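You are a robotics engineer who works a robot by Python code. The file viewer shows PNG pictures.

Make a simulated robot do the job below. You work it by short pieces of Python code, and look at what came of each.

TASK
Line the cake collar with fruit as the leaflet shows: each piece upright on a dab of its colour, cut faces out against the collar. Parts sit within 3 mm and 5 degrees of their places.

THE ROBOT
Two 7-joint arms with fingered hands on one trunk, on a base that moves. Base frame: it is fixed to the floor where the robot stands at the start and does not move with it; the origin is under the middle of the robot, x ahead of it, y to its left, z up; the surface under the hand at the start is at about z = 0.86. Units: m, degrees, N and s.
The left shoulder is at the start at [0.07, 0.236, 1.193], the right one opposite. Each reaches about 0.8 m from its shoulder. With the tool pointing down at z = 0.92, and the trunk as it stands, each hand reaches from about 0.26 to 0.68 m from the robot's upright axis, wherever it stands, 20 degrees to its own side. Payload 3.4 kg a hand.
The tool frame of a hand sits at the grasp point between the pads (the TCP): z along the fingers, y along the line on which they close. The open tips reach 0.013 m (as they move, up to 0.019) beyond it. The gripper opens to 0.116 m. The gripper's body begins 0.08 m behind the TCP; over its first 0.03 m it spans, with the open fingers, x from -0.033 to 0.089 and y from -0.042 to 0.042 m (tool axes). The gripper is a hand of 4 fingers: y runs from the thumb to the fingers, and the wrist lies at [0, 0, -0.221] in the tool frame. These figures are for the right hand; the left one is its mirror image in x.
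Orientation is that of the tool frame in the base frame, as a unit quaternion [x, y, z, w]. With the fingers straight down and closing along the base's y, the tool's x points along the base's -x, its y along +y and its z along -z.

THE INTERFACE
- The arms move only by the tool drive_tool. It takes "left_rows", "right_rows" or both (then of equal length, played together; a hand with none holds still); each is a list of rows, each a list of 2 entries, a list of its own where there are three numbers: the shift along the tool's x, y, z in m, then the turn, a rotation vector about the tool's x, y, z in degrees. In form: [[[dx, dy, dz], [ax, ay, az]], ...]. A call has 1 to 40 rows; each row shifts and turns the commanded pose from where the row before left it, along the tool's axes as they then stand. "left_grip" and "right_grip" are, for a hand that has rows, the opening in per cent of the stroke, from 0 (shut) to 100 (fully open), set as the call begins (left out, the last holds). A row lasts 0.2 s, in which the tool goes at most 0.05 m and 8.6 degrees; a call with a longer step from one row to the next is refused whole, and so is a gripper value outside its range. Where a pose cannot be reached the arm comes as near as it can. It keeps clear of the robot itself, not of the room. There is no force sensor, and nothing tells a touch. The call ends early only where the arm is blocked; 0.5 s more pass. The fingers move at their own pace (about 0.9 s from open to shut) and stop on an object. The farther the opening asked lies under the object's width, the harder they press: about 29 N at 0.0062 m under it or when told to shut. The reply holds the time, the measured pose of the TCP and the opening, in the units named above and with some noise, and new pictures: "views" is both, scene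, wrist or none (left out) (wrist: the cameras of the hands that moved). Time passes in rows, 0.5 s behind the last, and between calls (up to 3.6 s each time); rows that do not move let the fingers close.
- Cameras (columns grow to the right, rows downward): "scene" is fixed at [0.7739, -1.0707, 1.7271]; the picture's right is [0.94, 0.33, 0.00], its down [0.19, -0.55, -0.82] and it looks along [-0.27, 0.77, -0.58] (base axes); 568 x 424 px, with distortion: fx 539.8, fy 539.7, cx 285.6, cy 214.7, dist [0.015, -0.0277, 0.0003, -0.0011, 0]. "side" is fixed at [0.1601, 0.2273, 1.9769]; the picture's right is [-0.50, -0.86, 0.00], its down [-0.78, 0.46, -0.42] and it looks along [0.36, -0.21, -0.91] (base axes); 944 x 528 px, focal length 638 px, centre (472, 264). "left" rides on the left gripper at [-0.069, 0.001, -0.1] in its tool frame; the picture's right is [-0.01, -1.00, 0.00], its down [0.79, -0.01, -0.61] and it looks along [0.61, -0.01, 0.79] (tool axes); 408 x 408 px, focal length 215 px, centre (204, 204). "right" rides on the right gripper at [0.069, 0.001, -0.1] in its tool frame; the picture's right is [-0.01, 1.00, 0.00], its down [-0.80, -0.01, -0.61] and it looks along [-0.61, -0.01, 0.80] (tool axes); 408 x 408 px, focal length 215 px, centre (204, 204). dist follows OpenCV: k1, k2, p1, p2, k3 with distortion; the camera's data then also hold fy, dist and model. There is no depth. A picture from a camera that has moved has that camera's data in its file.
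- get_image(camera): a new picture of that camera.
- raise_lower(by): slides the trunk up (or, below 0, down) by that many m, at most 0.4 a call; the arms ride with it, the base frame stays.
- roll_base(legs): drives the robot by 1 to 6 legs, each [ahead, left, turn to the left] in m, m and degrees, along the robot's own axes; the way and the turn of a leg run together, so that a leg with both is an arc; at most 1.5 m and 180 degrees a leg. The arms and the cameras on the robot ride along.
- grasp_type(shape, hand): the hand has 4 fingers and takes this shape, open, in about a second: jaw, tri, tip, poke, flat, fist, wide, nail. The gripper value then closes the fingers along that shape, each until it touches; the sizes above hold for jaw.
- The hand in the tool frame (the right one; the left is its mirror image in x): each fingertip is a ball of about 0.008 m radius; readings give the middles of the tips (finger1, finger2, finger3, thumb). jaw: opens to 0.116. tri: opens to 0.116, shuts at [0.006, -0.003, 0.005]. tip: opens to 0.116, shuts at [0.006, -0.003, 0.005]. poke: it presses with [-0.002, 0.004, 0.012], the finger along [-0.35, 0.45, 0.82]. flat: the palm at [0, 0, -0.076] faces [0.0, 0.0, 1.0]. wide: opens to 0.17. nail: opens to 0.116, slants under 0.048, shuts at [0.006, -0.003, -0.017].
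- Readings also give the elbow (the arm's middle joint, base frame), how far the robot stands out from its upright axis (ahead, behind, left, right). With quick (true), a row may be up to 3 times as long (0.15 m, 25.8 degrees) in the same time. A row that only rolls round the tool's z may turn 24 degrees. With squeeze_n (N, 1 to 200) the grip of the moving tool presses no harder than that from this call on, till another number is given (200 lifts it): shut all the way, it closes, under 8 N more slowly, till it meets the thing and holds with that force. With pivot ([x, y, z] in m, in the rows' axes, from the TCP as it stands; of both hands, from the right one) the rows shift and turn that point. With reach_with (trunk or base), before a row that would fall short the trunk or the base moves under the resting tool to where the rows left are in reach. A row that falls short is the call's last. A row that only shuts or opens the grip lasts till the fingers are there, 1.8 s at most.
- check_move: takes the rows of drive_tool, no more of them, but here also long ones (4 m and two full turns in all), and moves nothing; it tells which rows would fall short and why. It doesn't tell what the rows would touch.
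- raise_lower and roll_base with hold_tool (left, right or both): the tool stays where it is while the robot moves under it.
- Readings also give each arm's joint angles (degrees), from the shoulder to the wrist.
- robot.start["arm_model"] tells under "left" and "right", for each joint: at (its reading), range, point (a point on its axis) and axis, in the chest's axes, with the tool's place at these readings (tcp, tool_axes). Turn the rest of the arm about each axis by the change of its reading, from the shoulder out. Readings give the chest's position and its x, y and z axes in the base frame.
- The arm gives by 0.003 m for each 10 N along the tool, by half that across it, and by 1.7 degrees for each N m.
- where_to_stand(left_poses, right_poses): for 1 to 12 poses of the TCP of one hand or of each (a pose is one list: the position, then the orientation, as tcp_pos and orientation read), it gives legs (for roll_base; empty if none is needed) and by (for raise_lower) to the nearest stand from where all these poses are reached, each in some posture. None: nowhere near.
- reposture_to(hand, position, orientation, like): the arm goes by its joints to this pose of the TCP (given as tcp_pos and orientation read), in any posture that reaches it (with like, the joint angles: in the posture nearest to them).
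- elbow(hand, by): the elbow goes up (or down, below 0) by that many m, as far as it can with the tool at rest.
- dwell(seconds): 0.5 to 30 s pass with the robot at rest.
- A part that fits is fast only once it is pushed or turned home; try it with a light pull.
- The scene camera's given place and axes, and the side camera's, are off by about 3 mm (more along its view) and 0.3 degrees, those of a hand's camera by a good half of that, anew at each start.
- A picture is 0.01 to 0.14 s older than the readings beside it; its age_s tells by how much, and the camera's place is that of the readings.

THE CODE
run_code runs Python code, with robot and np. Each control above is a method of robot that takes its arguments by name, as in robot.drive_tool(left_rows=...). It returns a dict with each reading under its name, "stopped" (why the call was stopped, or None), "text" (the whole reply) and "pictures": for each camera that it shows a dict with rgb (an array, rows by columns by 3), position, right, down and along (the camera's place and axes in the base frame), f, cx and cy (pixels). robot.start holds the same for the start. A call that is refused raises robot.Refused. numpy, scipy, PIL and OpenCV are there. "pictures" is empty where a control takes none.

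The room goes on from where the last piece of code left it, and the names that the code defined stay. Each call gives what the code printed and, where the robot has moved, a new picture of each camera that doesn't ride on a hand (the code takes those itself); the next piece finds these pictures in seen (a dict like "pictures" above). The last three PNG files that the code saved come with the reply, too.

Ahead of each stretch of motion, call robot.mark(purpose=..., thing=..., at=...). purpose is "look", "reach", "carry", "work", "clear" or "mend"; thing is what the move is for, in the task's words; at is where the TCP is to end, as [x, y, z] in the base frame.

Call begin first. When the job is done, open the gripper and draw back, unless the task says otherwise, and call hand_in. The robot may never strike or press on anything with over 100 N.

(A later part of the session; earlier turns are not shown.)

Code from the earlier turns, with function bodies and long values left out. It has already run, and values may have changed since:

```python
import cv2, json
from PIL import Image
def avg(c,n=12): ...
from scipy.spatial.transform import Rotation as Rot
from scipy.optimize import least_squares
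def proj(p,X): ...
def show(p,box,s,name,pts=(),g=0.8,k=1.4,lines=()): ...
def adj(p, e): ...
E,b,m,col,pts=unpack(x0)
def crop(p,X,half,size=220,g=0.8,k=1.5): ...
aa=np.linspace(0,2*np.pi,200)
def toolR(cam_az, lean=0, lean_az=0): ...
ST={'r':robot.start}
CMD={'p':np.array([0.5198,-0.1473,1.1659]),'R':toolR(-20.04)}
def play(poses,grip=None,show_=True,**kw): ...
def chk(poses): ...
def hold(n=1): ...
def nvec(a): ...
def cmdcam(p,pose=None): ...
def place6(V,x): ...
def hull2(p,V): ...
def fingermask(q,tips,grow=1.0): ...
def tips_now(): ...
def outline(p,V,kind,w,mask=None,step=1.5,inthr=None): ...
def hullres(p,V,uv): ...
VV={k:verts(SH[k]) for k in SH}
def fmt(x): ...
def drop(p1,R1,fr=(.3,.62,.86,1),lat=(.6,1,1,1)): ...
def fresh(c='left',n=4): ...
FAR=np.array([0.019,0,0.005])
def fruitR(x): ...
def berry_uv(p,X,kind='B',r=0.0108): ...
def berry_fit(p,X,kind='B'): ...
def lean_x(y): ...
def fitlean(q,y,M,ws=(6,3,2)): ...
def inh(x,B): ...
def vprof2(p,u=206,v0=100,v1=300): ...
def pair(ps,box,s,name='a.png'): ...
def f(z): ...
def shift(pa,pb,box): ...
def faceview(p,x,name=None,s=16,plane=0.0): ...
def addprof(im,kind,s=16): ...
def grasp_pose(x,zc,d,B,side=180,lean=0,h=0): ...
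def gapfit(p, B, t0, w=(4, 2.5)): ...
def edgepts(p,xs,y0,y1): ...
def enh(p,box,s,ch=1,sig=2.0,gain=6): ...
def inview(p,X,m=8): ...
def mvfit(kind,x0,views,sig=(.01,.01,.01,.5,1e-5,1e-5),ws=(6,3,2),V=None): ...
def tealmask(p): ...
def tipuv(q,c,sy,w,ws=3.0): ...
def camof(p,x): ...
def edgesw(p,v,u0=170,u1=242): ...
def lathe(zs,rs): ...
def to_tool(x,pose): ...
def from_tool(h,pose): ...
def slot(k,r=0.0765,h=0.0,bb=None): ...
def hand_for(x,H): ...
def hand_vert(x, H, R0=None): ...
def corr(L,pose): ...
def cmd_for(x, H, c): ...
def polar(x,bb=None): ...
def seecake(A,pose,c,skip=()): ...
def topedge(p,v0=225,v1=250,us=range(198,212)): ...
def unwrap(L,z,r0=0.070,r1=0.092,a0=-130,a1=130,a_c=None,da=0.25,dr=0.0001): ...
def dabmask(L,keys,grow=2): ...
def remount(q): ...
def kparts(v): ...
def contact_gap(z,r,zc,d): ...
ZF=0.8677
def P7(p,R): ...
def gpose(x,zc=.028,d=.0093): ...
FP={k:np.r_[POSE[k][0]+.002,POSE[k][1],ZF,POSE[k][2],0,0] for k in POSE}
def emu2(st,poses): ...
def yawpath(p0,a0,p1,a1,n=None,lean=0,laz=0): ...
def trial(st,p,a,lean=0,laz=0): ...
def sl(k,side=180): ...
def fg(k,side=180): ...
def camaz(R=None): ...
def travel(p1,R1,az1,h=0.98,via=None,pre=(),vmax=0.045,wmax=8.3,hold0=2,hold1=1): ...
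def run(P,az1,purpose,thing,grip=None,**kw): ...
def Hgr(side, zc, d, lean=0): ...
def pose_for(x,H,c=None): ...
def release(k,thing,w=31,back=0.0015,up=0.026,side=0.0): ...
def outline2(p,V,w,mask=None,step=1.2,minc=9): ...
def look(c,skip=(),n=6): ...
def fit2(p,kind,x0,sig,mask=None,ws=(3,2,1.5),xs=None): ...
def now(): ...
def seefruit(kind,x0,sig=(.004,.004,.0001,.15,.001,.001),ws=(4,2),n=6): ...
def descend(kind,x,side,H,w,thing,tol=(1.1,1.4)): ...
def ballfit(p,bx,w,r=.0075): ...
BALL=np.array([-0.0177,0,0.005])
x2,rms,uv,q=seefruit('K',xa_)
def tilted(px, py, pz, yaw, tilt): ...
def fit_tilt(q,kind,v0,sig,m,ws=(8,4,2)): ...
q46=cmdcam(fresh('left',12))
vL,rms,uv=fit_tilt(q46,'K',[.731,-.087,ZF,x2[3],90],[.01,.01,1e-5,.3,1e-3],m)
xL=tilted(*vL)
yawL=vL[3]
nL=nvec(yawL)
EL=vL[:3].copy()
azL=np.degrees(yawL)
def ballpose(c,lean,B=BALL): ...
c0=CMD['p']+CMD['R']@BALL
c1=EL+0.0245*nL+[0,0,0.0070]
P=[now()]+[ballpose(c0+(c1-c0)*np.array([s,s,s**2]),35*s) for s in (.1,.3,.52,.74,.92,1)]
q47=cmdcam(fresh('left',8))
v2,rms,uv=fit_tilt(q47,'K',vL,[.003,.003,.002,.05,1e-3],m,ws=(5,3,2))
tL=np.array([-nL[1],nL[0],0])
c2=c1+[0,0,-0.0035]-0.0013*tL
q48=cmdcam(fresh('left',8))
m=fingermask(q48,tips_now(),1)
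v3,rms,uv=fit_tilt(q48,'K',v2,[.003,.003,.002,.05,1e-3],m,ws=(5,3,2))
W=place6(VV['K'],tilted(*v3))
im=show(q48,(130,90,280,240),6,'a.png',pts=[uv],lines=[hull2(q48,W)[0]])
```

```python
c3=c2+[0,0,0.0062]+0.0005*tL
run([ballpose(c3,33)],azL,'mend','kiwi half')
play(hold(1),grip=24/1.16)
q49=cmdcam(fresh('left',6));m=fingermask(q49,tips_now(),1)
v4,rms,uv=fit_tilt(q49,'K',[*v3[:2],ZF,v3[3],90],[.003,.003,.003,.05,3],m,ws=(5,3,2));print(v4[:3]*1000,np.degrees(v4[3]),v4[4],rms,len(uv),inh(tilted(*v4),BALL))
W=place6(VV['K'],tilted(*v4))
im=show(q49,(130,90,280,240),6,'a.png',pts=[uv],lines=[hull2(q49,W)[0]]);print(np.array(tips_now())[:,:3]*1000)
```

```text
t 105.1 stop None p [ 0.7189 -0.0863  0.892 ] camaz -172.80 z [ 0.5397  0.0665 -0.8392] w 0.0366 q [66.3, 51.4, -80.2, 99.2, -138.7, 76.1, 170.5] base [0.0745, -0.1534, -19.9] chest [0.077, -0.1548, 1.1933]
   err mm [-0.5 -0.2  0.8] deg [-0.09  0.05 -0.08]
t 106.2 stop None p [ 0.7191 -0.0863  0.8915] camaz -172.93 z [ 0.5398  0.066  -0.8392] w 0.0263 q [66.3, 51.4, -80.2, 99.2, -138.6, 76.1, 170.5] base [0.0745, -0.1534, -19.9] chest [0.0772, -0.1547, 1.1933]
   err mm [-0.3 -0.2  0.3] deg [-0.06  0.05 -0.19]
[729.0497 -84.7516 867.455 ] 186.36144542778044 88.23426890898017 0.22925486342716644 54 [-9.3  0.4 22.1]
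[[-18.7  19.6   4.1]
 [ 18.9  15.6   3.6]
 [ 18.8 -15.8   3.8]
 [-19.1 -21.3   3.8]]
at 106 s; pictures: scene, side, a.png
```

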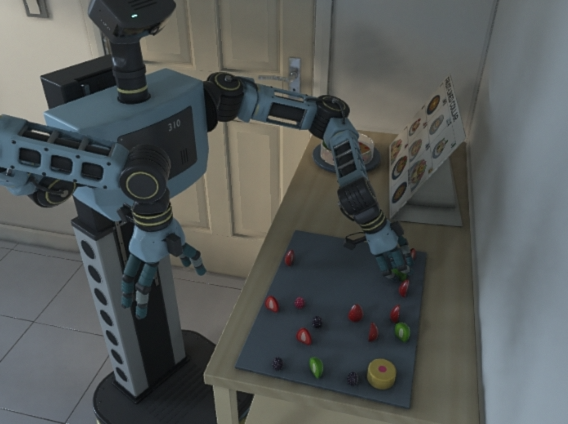

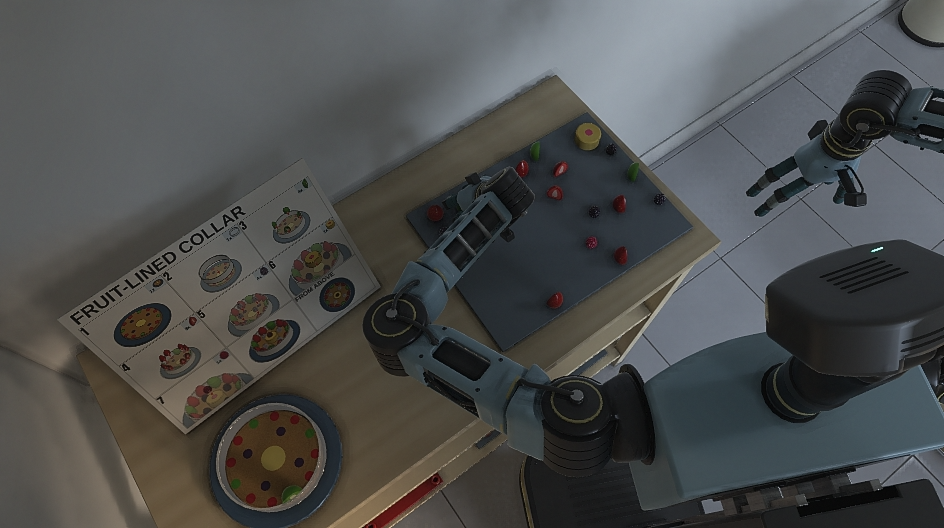

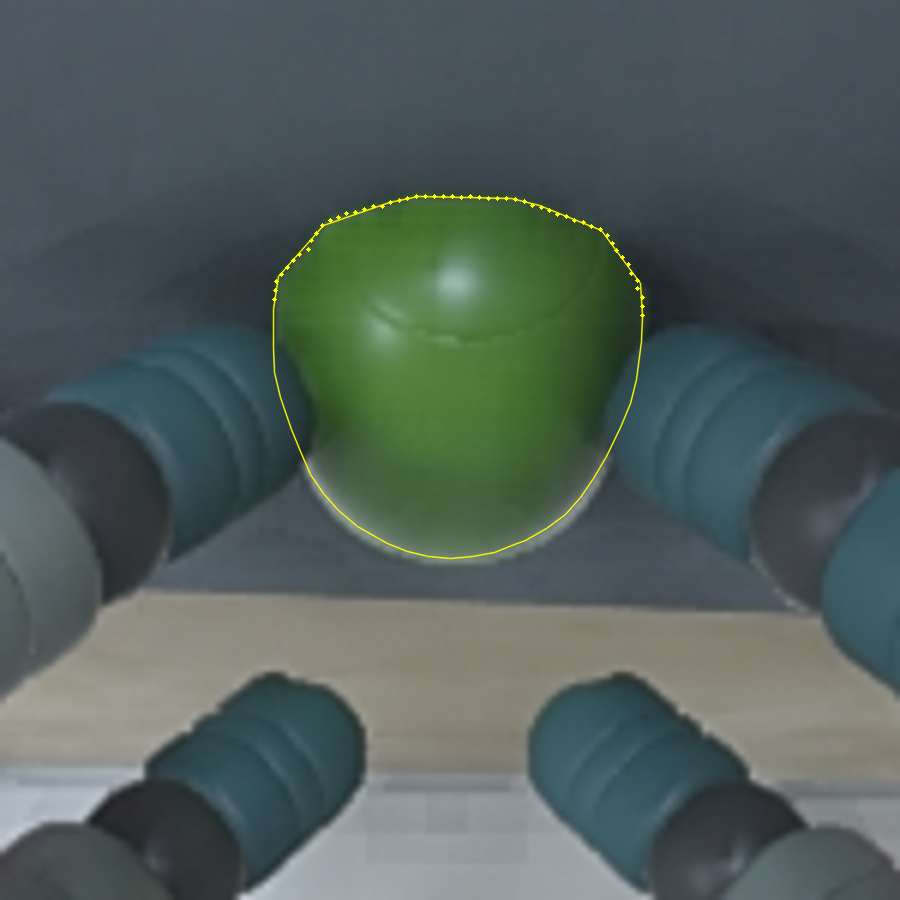

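```python
a0,a1=np.arctan2(9.7,24.5),np.arctan2(26.0,-8.8);r0,r1=np.hypot(9.7,24.5),np.hypot(26.0,8.8)
P=[]
for s in (.06,.2,.38,.56,.74,.9,1):
    a=a0+(a1-a0)*s;r=(r0+(r1-r0)*s)*1e-3
    P.append(ballpose(EL-0.0008*tL+r*np.cos(a)*nL+[0,0,r*np.sin(a)],33*(1-s)))
run(P,azL,'mend','kiwi half')
q50=cmdcam(fresh('left',6));m=fingermask(q50,tips_now(),1)
v5,rms,uv=fit_tilt(q50,'K',[*EL[:2],ZF,yawL,0],[.004,.004,.002,.1,15],m,ws=(8,5,3,2));print(v5[:3]*1000,np.degrees(v5[3]),v5[4],rms,len(uv),inh(tilted(*v5),BALL))
W=place6(VV['K'],tilted(*v5))
im=show(q50,(130,70,280,220),6,'a.png',pts=[uv],lines=[hull2(q50,W)[0]]);print(np.array(tips_now())[:,:3]*1000)
```

```text
t 108.4 stop None p [ 0.7571 -0.0801  0.8986] camaz -172.89 z [ 0.0002 -0.004  -1.    ] w 0.0258 q [75.1, 30.7, -72.5, 47.3, -106.0, 88.2, 131.9] base [0.0745, -0.1534, -19.9] chest [0.0772, -0.1526, 1.1932]
   err mm [-0.9  1.1 -0.1] deg [-0.23 -0.01 -0.12]
[732.5209 -83.4578 861.8479] 186.9219788388827 -7.439484494069801 0.7655235886483346 42 [-3.7  0.9 32.6]
[[-19.2  19.3   4.3]
 [ 19.5  15.6   2.5]
 [ 18.8 -15.8   3.8]
 [-19.1 -21.3   3.8]]
at 108 s; pictures: scene, side, a.png
```

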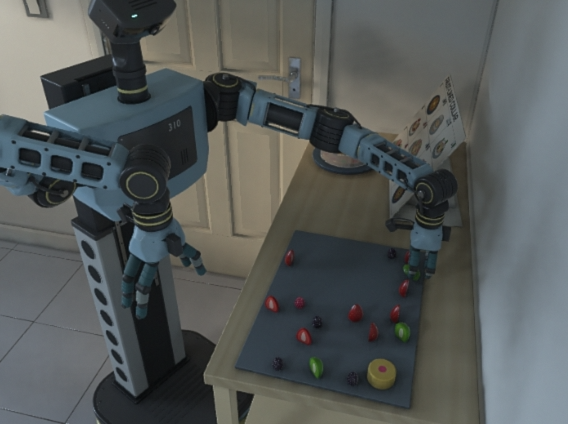

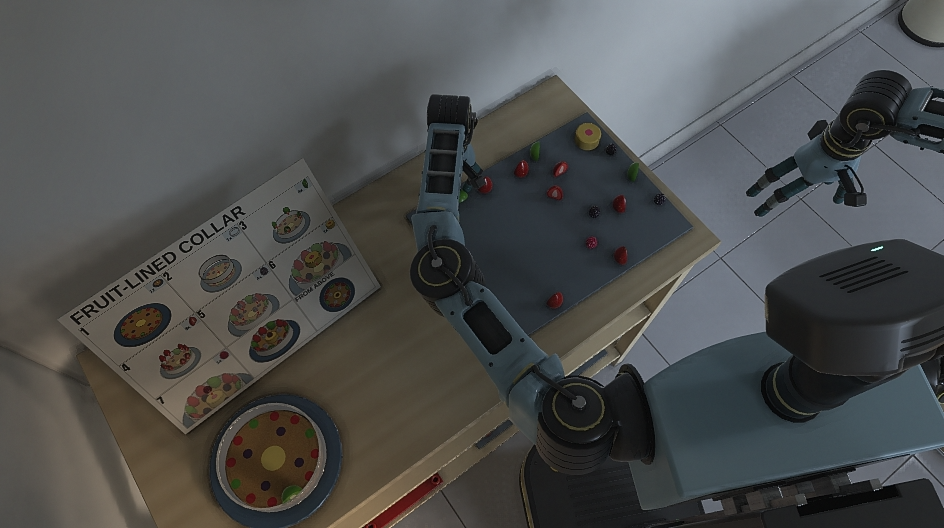

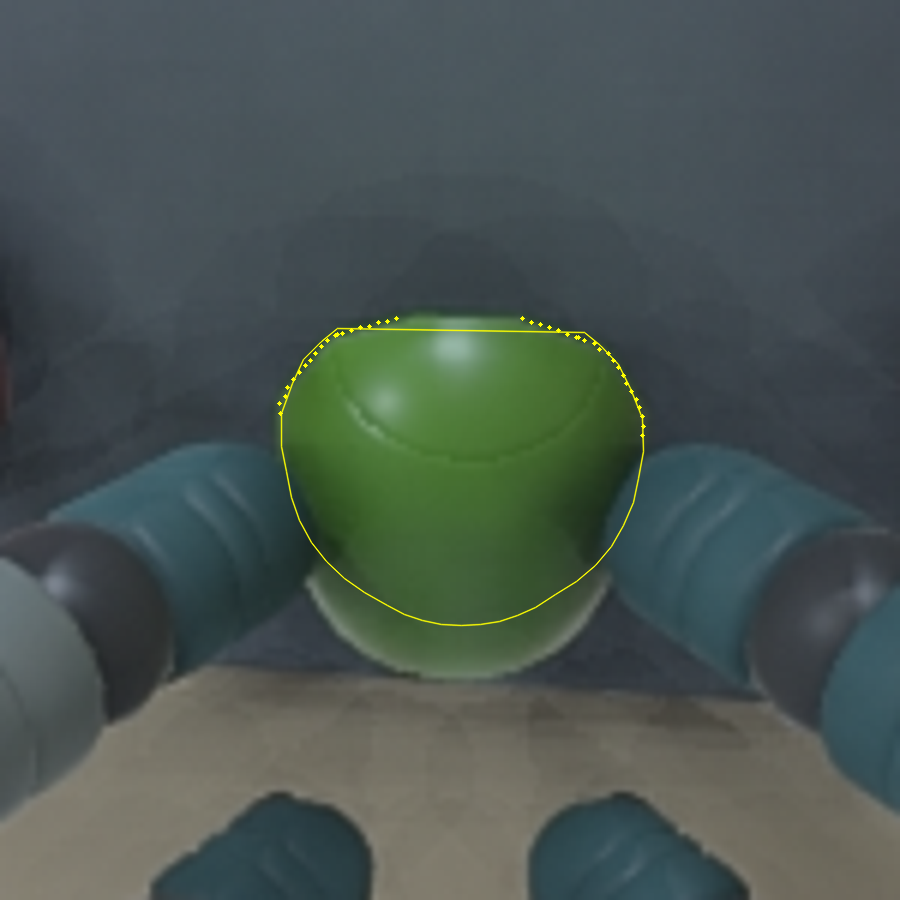

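```python
q50=cmdcam(fresh('left',16));m=fingermask(q50,tips_now(),1)
cb=CMD['p']+CMD['R']@BALL
x0=tilted(0,0,0,yawL,57);x0[:3]=cb-fruitR(x0)@np.array([-.0095,0,.024])
v0=[*x0[:3],yawL,57]
v5,rms,uv=fit_tilt(q50,'K',v0,[.003,.003,.003,.05,2],m,ws=(4,3,2));print(v5[:3]*1000,np.degrees(v5[3]),v5[4],rms,len(uv),inh(tilted(*v5),BALL))
x6,rms2,uv2=fit2(q50,'K',tilted(*v5),[.003,.003,.003,.03,.03,.03],m);print(fmt(x6),rms2,inh(x6,BALL))
W=place6(VV['K'],tilted(*v5))
im=show(q50,(150,105,260,200),8,'a.png',pts=[uv,uv2],lines=[hull2(q50,W)[0],hull2(q50,place6(VV['K'],x6))[0]])
```

```text
[753.4749 -81.7205 872.0751] 185.20102317104536 55.38161826092802 0.21699062430060742 51 [-10.3   0.5  23.1]
[752.7 -81.4 875.2] yaw 185.2 tilt [  5.9 -55.1] 0.18779382979093384 [-8.2  0.6 20.7]
at 108 s; pictures: a.png
```

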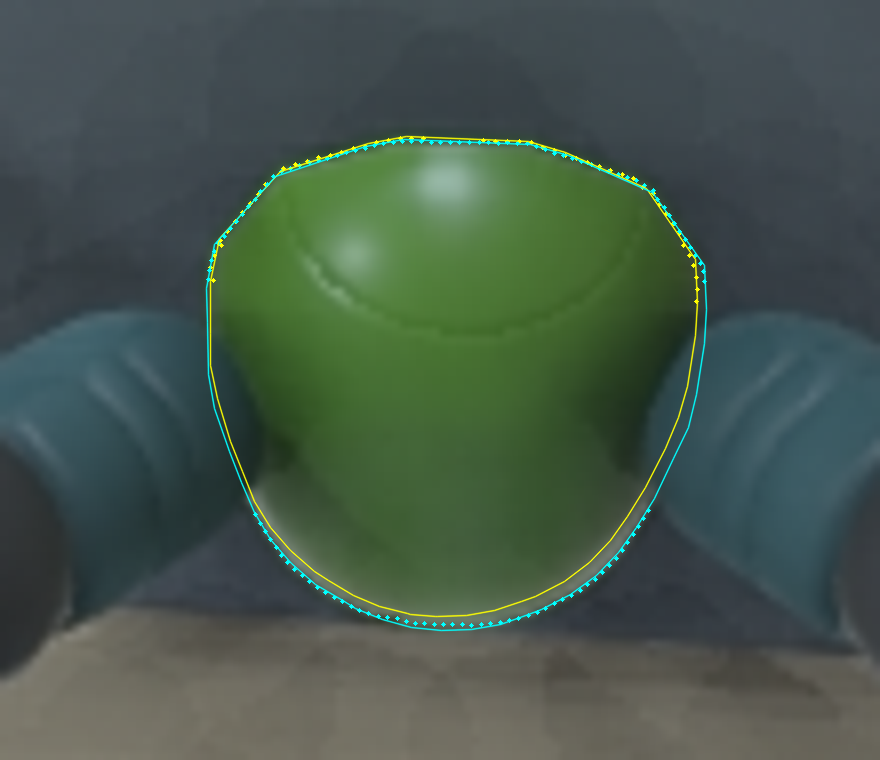

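```python
E2=np.array([0.625,-0.10,ZF])
def bp(a,r,lean): return ballpose(E2+r*1e-3*np.cos(np.radians(a))*nL+[0,0,r*1e-3*np.sin(np.radians(a))],lean)
cb=CMD['p']+CMD['R']@BALL;ce=bp(72.4,24.2,-17);ce=ce[0]+ce[1]@BALL
P=[ballpose(cb+(ce-cb)*s+[0,0,h],-17*l) for s,h,l in ((.03,.005,0),(.2,.009,.1),(.5,.010,.4),(.8,.009,.75),(.97,.006,1),(1,.002,1),(1,0,1))]
P+=[bp(72.4+40*s,24.2+1.0*s,-17) for s in (.15,.4,.65,.87,1)]
run(P,azL,'mend','kiwi half')
q51=cmdcam(fresh('left',8));m=fingermask(q51,tips_now(),1)
show(q51,(130,70,280,220),6,'a.png',lines=[hull2(q51,place6(VV['K'],tilted(*E2,yawL,0)))[0]]);print(np.array(tips_now())[:,:3]*1000)
```

```text
t 111.2 stop None p [ 0.652  -0.096   0.8912] camaz -172.94 z [-0.2891 -0.0377 -0.9566] w 0.0245 q [68.7, 37.8, -69.7, 65.4, -94.5, 99.4, 142.8] base [0.0745, -0.1534, -19.9] chest [0.0771, -0.1526, 1.1932]
   err mm [-0.8  0.5  0.6] deg [-0.1  -0.06 -0.14]
[[-19.4  19.5   5.3]
 [ 18.8  18.6   4.9]
 [ 19.  -18.6   3.3]
 [-18.9 -20.4   4.5]]
at 111 s; pictures: scene, side, a.png
```

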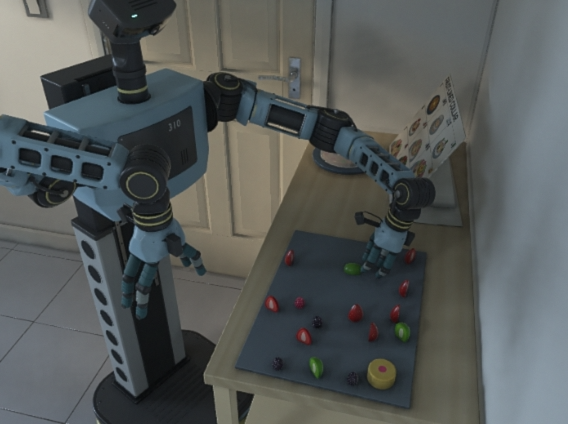

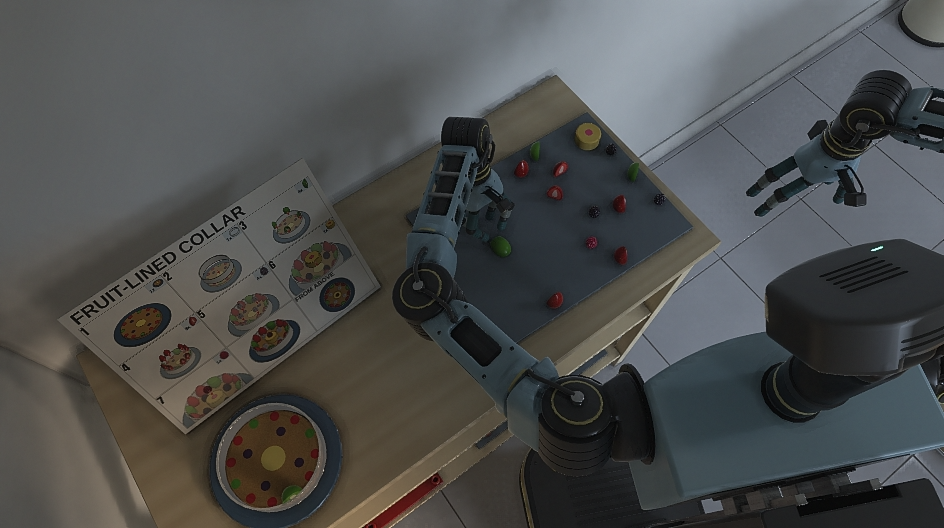

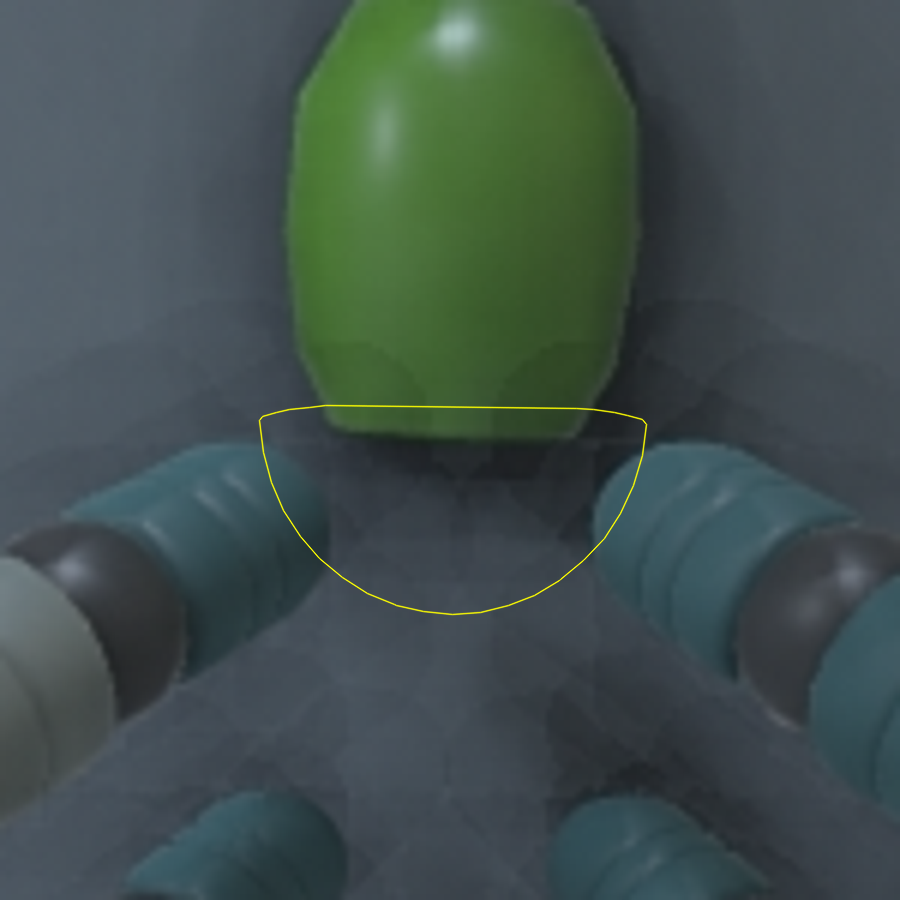

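```python
q51=cmdcam(fresh('left',12));m=fingermask(q51,tips_now(),1)
vL,rms,uv=fit_tilt(q51,'K',[*(E2[:2]+[.002,0]),ZF,yawL,90],[.01,.01,1e-5,.3,1e-3],m);print(vL[:3]*1000,np.degrees(vL[3]),rms,len(uv))
show(q51,(140,30,270,170),6,'a.png',pts=[uv],lines=[hull2(q51,place6(VV['K'],tilted(*vL)))[0]])
yawL=vL[3];nL=nvec(yawL);tL=np.array([-nL[1],nL[0],0]);EL=vL[:3].copy();azL=np.degrees(yawL)
TH0=66
def farpose(c,az,lean,laz):
    R=toolR(az,lean,laz);return c-R@FAR,R
cg=EL+0.0275*nL+[0,0,0.0095]
cb=CMD['p']+CMD['R']@BALL
pg,Rg=farpose(cg,azL-180,TH0,azL)
# rise, turn, lean in
p0=CMD['p'].copy();P=[];N=25
top=pg+0.018*nL+[0,0,0.03]
for i in range(1,N+1):
    s=i/N;u=np.clip((s-.06)/.88,0,1);u=np.interp(u,[0,.08,.92,1],[0,.045,.955,1])
    lean=np.interp(u,[0,.25,1],[-17,0,TH0])
    zb=0.045*np.sin(np.pi*min(1,s/0.3)/2)*(1 if s<.7 else np.cos(np.pi/2*(s-.7)/.3))
    w=s*s*(3-2*s)
    P.append((p0+(top-p0)*w+[0,0,zb],toolR(azL-180*u,lean,azL)))
Q=[now()]+P;print(max(np.degrees(Rot.from_matrix(Q[i][1].T@Q[i+1][1]).magnitude()) for i in range(N)))
print(np.array([np.r_[p,min((p+R@np.array([x_,y_,.005]))[2] for x_ in (-.019,.019) for y_ in (-.027,.027))-ZF,(p+R@np.array([-.089,0,-.08]))[2]-ZF] for p,R in P]).round(3))
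print(chk(P+[(pg,Rg)]))
Hk=Hgr(180,.0275,.0095,90-TH0)
for k,az in ((0,95.45),(3,185.45),(6,275.45),(6,-84.55)):
    pe,Re=pose_for(slot(k,.0765),Hk);n_=8
    seq=[(pg+[0,0,.05],Rg),(np.array([.58,0,.985]),toolR(azL-180,0,0))]+[(np.array([.58,0,.985])+(np.r_[pe[:2],.985]-[.58,0,.985])*s,toolR(azL-180+(az-azL+180)*s,(90-TH0)*s,azL-180+(az-azL+180)*s)) for s in np.arange(1,n_+1)/n_]+[(pe,Re)]
    print(k,az,chk(P+[(pg,Rg)]+seq)[:230])
```

```text
[626.5908 -99.6681 867.701 ] 185.4648029070237 0.5820152234588931 149
9.864297224761135
[[ 0.652 -0.097  0.9    0.022  0.135]
 [ 0.652 -0.097  0.91   0.031  0.143]
 [ 0.65  -0.097  0.918  0.04   0.15 ]
 [ 0.648 -0.097  0.927  0.049  0.154]
 [ 0.646 -0.097  0.933  0.057  0.156]
 [ 0.643 -0.098  0.939  0.063  0.157]
 [ 0.64  -0.098  0.942  0.069  0.156]
 [ 0.636 -0.098  0.944  0.07   0.154]
 [ 0.633 -0.099  0.946  0.07   0.153]
 [ 0.629 -0.099  0.948  0.069  0.153]
 [ 0.625 -0.099  0.95   0.07   0.154]
 [ 0.621 -0.1    0.953  0.07   0.158]
 [ 0.617 -0.1    0.955  0.071  0.163]
 [ 0.612 -0.101  0.957  0.07   0.169]
 [ 0.608 -0.101  0.959  0.07   0.177]
 [ 0.605 -0.102  0.961  0.069  0.185]
 [ 0.601 -0.102  0.963  0.07   0.193]
 [ 0.598 -0.102  0.964  0.07   0.2  ]
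 [ 0.594 -0.103  0.964  0.07   0.205]
 [ 0.592 -0.103  0.962  0.068  0.207]
 [ 0.589 -0.103  0.958  0.066  0.205]
 [ 0.587 -0.103  0.952  0.062  0.199]
 [ 0.586 -0.104  0.944  0.056  0.191]
 [ 0.585 -0.104  0.936  0.049  0.182]
 [ 0.584 -0.104  0.927  0.04   0.173]]
every row is in reach
0 95.45 every row is in reach
3 185.45 every row is in reach
6 275.45 every row is in reach
6 -84.55 left hand would fall short: row 36, 37 (row 36: joint 7 at its end (1 is at the shoulder); short by 0.019 m and 3.0 degrees; another posture of the arm reaches the last pose; with reach_with the robot looks for a place from which
at 111 s; pictures: scene, side, a.png
```

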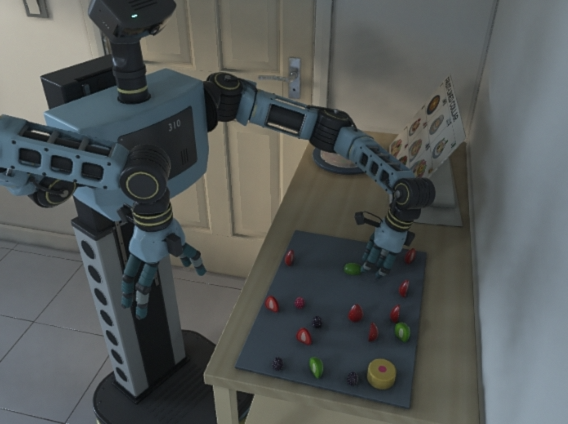

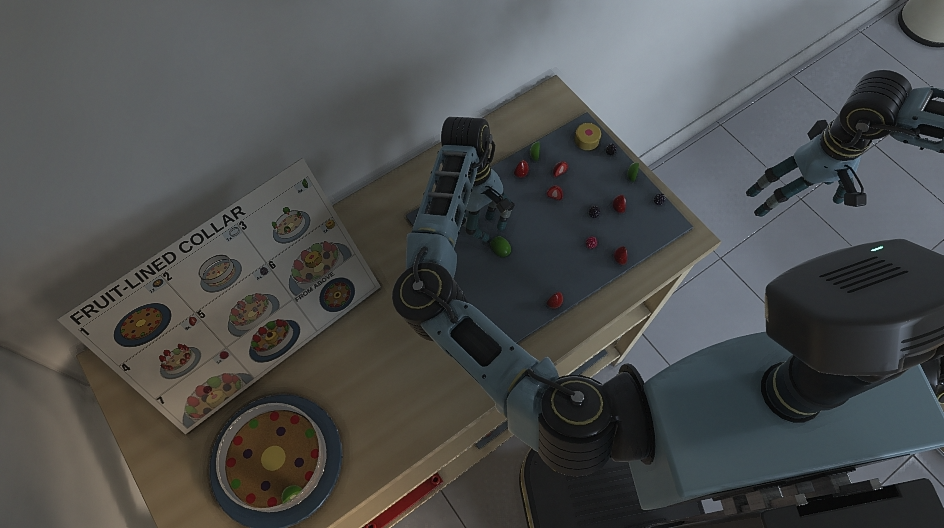

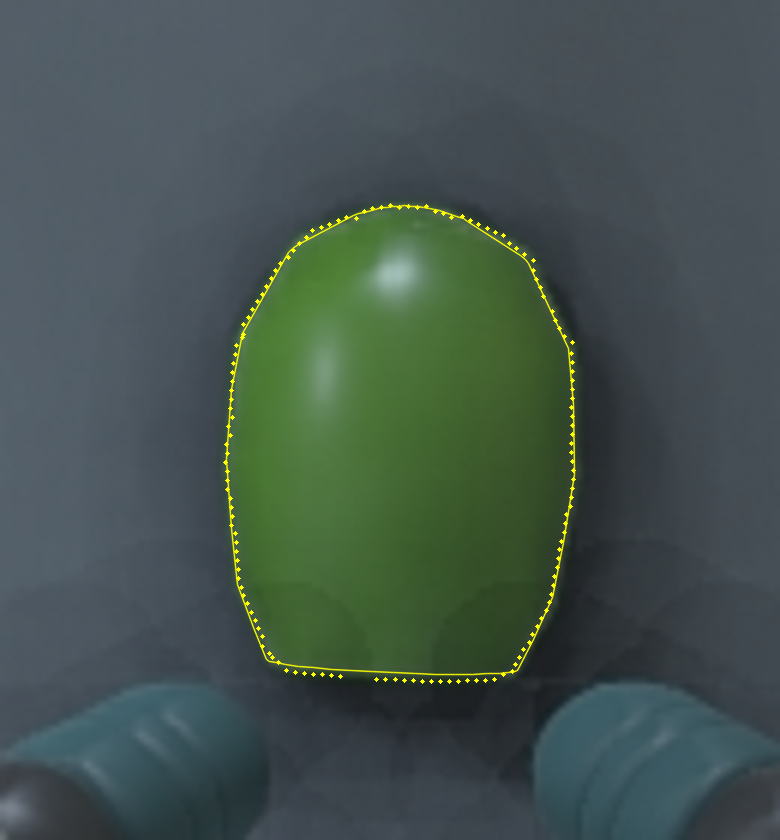

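```python
P=[];N=27
top=pg+0.006*nL+[0,0,0.022]
for i in range(1,N+1):
    s=i/N;u=np.interp(s,[0,.05,.11,.93,1],[0,0,.035,.96,1])
    zb=0.03*np.sin(np.pi*min(1,s/0.2)/2)*(1 if s<.7 else np.cos(np.pi/2*(s-.7)/.3))
    w=s*s*(3-2*s)
    P.append((p0+(top-p0)*w+[0,0,zb],toolR(azL-180*u,-17+(TH0+17)*u,azL)))
Q=[now()]+P;print(max(np.degrees(Rot.from_matrix(Q[i][1].T@Q[i+1][1]).magnitude()) for i in range(N)))
print(np.array([min((p+R@np.array([x_,y_,.005]))[2] for x_ in (-.019,.019) for y_ in (-.027,.027))-ZF for p,R in P]).round(3))
run(P,azL-180,'mend','kiwi half',grip=38)
q52=cmdcam(fresh('left',8));m=fingermask(q52,tips_now(),1)
v2,rms,uv=fit_tilt(q52,'K',vL,[.003,.003,.002,.05,1e-3],m,ws=(5,3,2));print(v2[:3]*1000,np.degrees(v2[3]),rms,len(uv),inh(tilted(*v2),FAR))
W=place6(VV['K'],tilted(*v2))
im=show(q52,(130,160,280,310),6,None,pts=[uv],lines=[hull2(q52,W)[0]])
Image.fromarray(np.hstack([im,show(q52,(0,0,408,408),900/408,None)])).save('a.png')
```

```text
8.280277958254045
[0.021 0.03  0.037 0.043 0.047 0.05  0.053 0.052 0.051 0.051 0.051 0.051 0.051 0.052 0.051 0.051 0.05  0.049 0.049 0.049 0.048 0.046 0.044 0.042 0.039 0.036
 0.032]
t 117.3 stop None p [ 0.5956 -0.1011  0.9201] camaz 5.31 z [ 0.9091  0.0887 -0.407 ] w 0.0375 q [99.3, 33.4, -139.2, 129.8, -163.1, 100.7, 50.2] base [0.0745, -0.1534, -19.9] chest [0.0769, -0.1529, 1.1898]
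   err mm [-0.8  1.5  1.5] deg [0.1  0.02 0.07]
[624.8197 -99.8294 866.7397] 186.5667027596601 0.27622776912614916 105 [-32.5  -0.6  31.7]
at 117 s; pictures: scene, side, a.png
```

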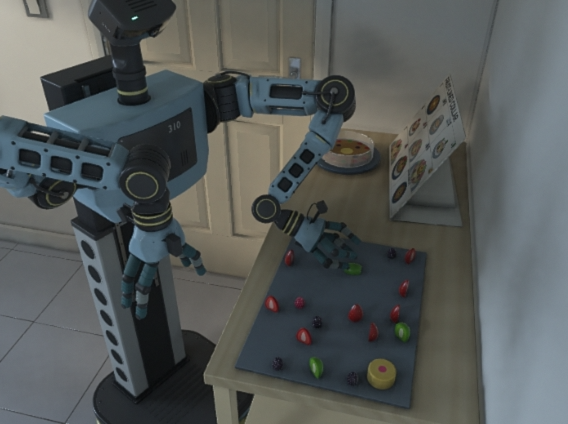

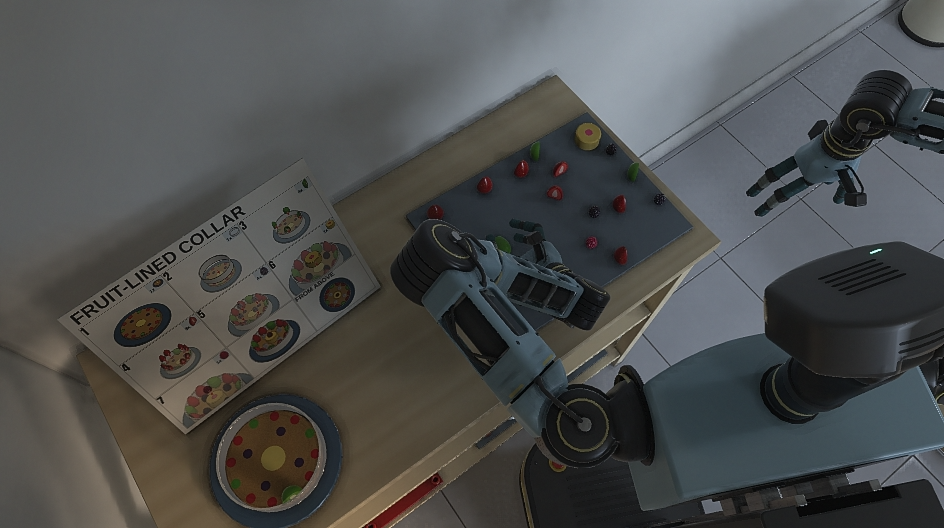

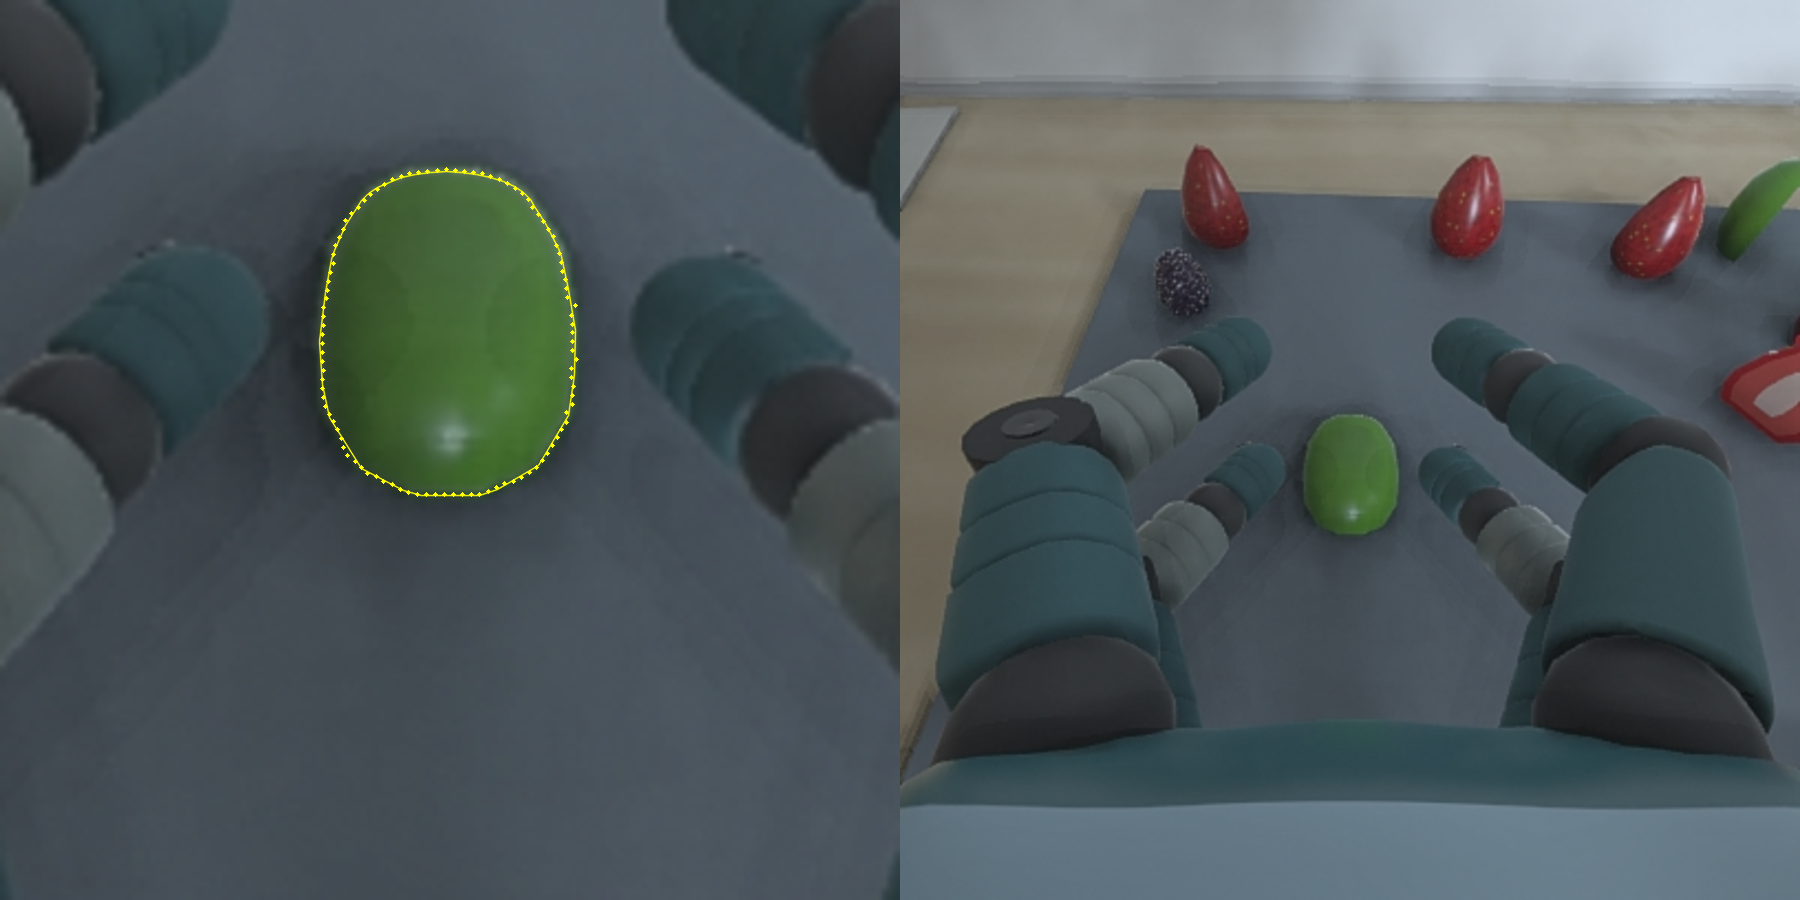

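```python
ps=adj(avg('scene',8),E['scene']);t,R=now()
X=np.array([.47,-.125,.92]);im,tf=crop(ps,X,.11,900);im=im.copy()
for zz in (-.08,-.11,-.14,-.17,-.2):
    ring=np.array([t+R@np.array([.033*np.cos(a),.033*np.sin(a),zz]) for a in aa]);cv2.polylines(im,[np.int32(tf(proj(ps,ring)))],True,(255,255,0),1,cv2.LINE_AA)
    lo=t+R@np.array([.033,0,zz]);print(zz,lo.round(3),round((lo[2]-ZF-.022)*1000))
cv2.polylines(im,[np.int32(tf(hull2(ps,place6(VV['S'],FP['S6']))[0]))],True,(0,255,255),1,cv2.LINE_AA)
Image.fromarray(im).save('a.png')
```

```text
-0.08 [ 0.51  -0.111  0.921] 31
-0.11 [ 0.483 -0.113  0.933] 43
-0.14 [ 0.456 -0.116  0.945] 56
-0.17 [ 0.428 -0.119  0.958] 68
-0.2 [ 0.401 -0.121  0.97 ] 80
at 117 s; pictures: a.png
```

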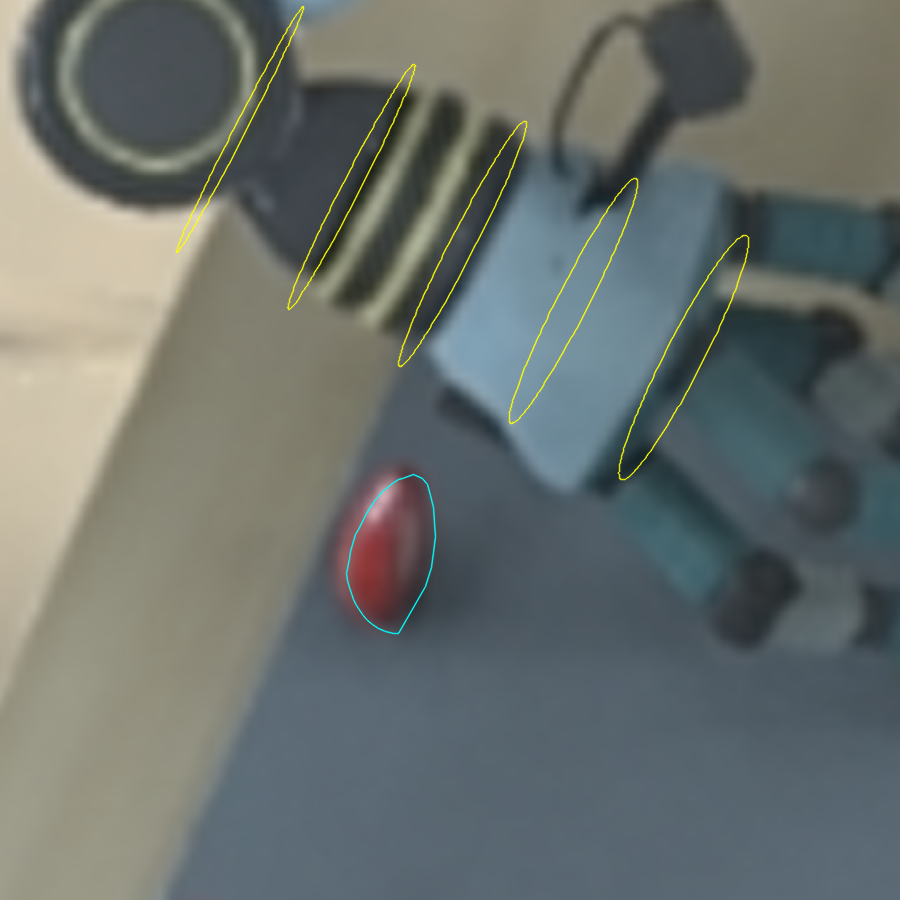

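```python
yawL=(v2[3]+vL[3])/2;nL=nvec(yawL);tL=np.array([-nL[1],nL[0],0]);azL=np.degrees(yawL);EL=np.r_[v2[:2],ZF]
cg=EL+0.0270*nL+[0,0,0.0075]
pg,Rg=farpose(cg,azL-180,TH0,azL)
run(drop(pg,Rg),azL-180,'mend','kiwi half')
q53=cmdcam(fresh('left',8));m=fingermask(q53,tips_now(),1)
v3,rms,uv=fit_tilt(q53,'K',v2,[.003,.003,.002,.05,1e-3],m,ws=(5,3,2));print(v3[:3]*1000,np.degrees(v3[3]),rms,len(uv),inh(tilted(*v3),FAR))
W=place6(VV['K'],tilted(*v3))
im=show(q53,(130,140,280,290),6,'a.png',pts=[uv],lines=[hull2(q53,W)[0]]);print(np.array(tips_now())[:,:3]*1000,'ball z',(ST['p']+ST['R']@FAR)[2])
```

```text
t 118.4 stop None p [ 0.5989 -0.1019  0.8952] camaz 5.55 z [ 0.9076  0.097  -0.4084] w 0.0375 q [96.6, 29.9, -141.5, 125.2, -163.4, 99.4, 53.9] base [0.0745, -0.1534, -19.9] chest [0.0776, -0.1543, 1.1913]
   err mm [-2.2  0.4  0.6] deg [ 0.19  0.13 -0.01]
[625.2805 -99.6159 866.8899] 185.5820186157239 0.36118125202016427 117 [-8.3  0.4 27.5]
[[-18.6  27.    4.3]
 [ 20.1  26.4   4.4]
 [ 18.6 -27.2   4.2]
 [-18.9 -25.7   4.3]] ball z 0.8758149051550145
at 118 s; pictures: scene, side, a.png
```

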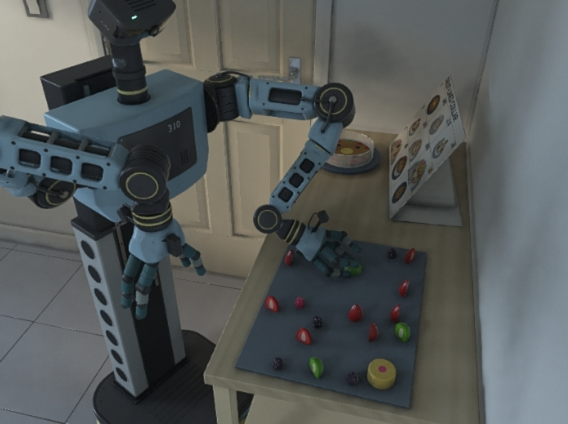

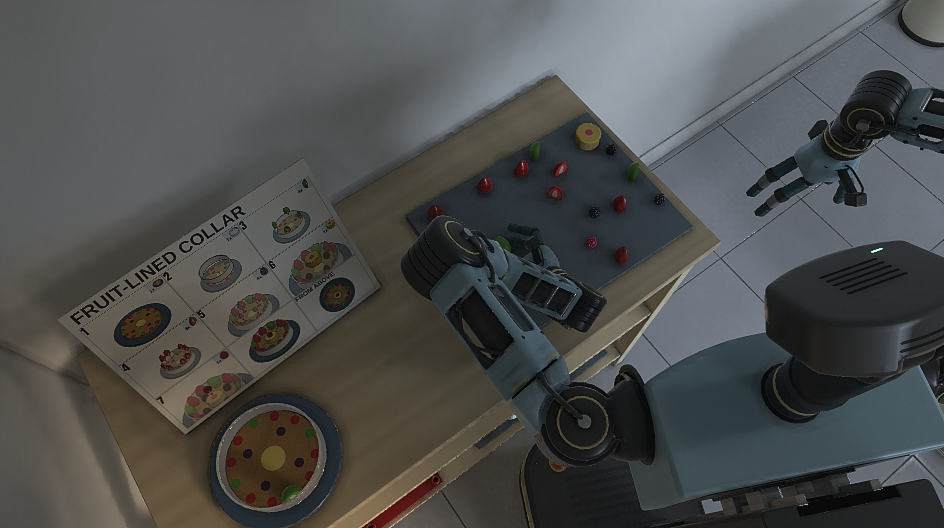

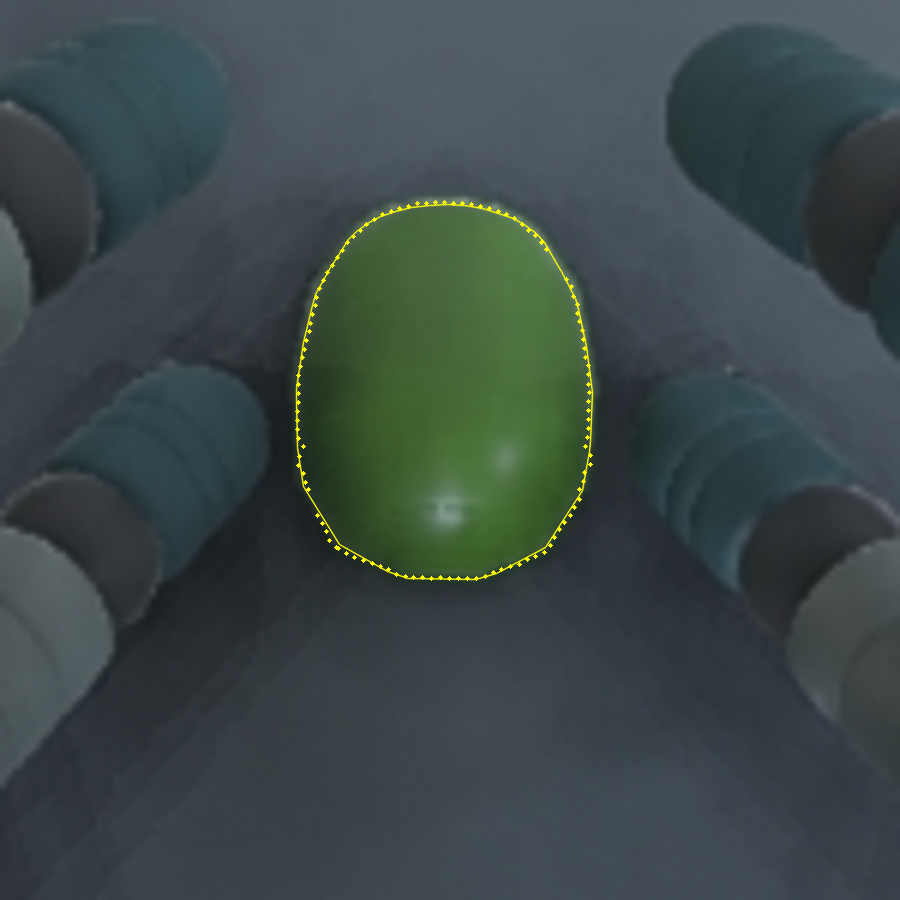

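```python
robot.mark(purpose='mend',thing='kiwi half',at=[float(v) for v in CMD['p']])
play(hold(1),grip=23/1.16)
q54=cmdcam(fresh('left',8));m=fingermask(q54,tips_now(),1)
v4,rms,uv=fit_tilt(q54,'K',v3,[.002,.002,.0005,.05,1e-3],m,ws=(3,2));print(v4[:3]*1000,np.degrees(v4[3]),rms,len(uv),inh(tilted(*v4),FAR))
W=place6(VV['K'],tilted(*v4))
im=show(q54,(130,140,280,290),6,'a.png',pts=[uv],lines=[hull2(q54,W)[0]]);print(np.array(tips_now())[:,:3]*1000)
print(ballfit(q54,-.0177,20),ballfit(q54,.019,27))
```

```text
t 120.8 stop None p [ 0.5992 -0.1019  0.8949] camaz 5.96 z [ 0.9088  0.0965 -0.406 ] w 0.0237 q [96.5, 29.9, -141.5, 124.9, -163.5, 99.3, 54.0] base [0.0745, -0.1534, -19.9] chest [0.0771, -0.1544, 1.1914]
   err mm [-1.9  0.4  0.3] deg [ 0.04 -0.04  0.03]
[625.3927 -98.6207 867.1864] 188.34942340331244 0.32327206200897657 88 [-8.   0.  27.7]
[[-19.8  19.6   4. ]
 [ 19.7  20.8   4.9]
 [ 18.8 -20.5   5.6]
 [-18.3 -18.8   3.6]]
[[-17.84, 19.12], [-17.26, -18.68]] [[19.18, 21.13], [19.24, -19.66]]
at 121 s; pictures: scene, side, a.png
```

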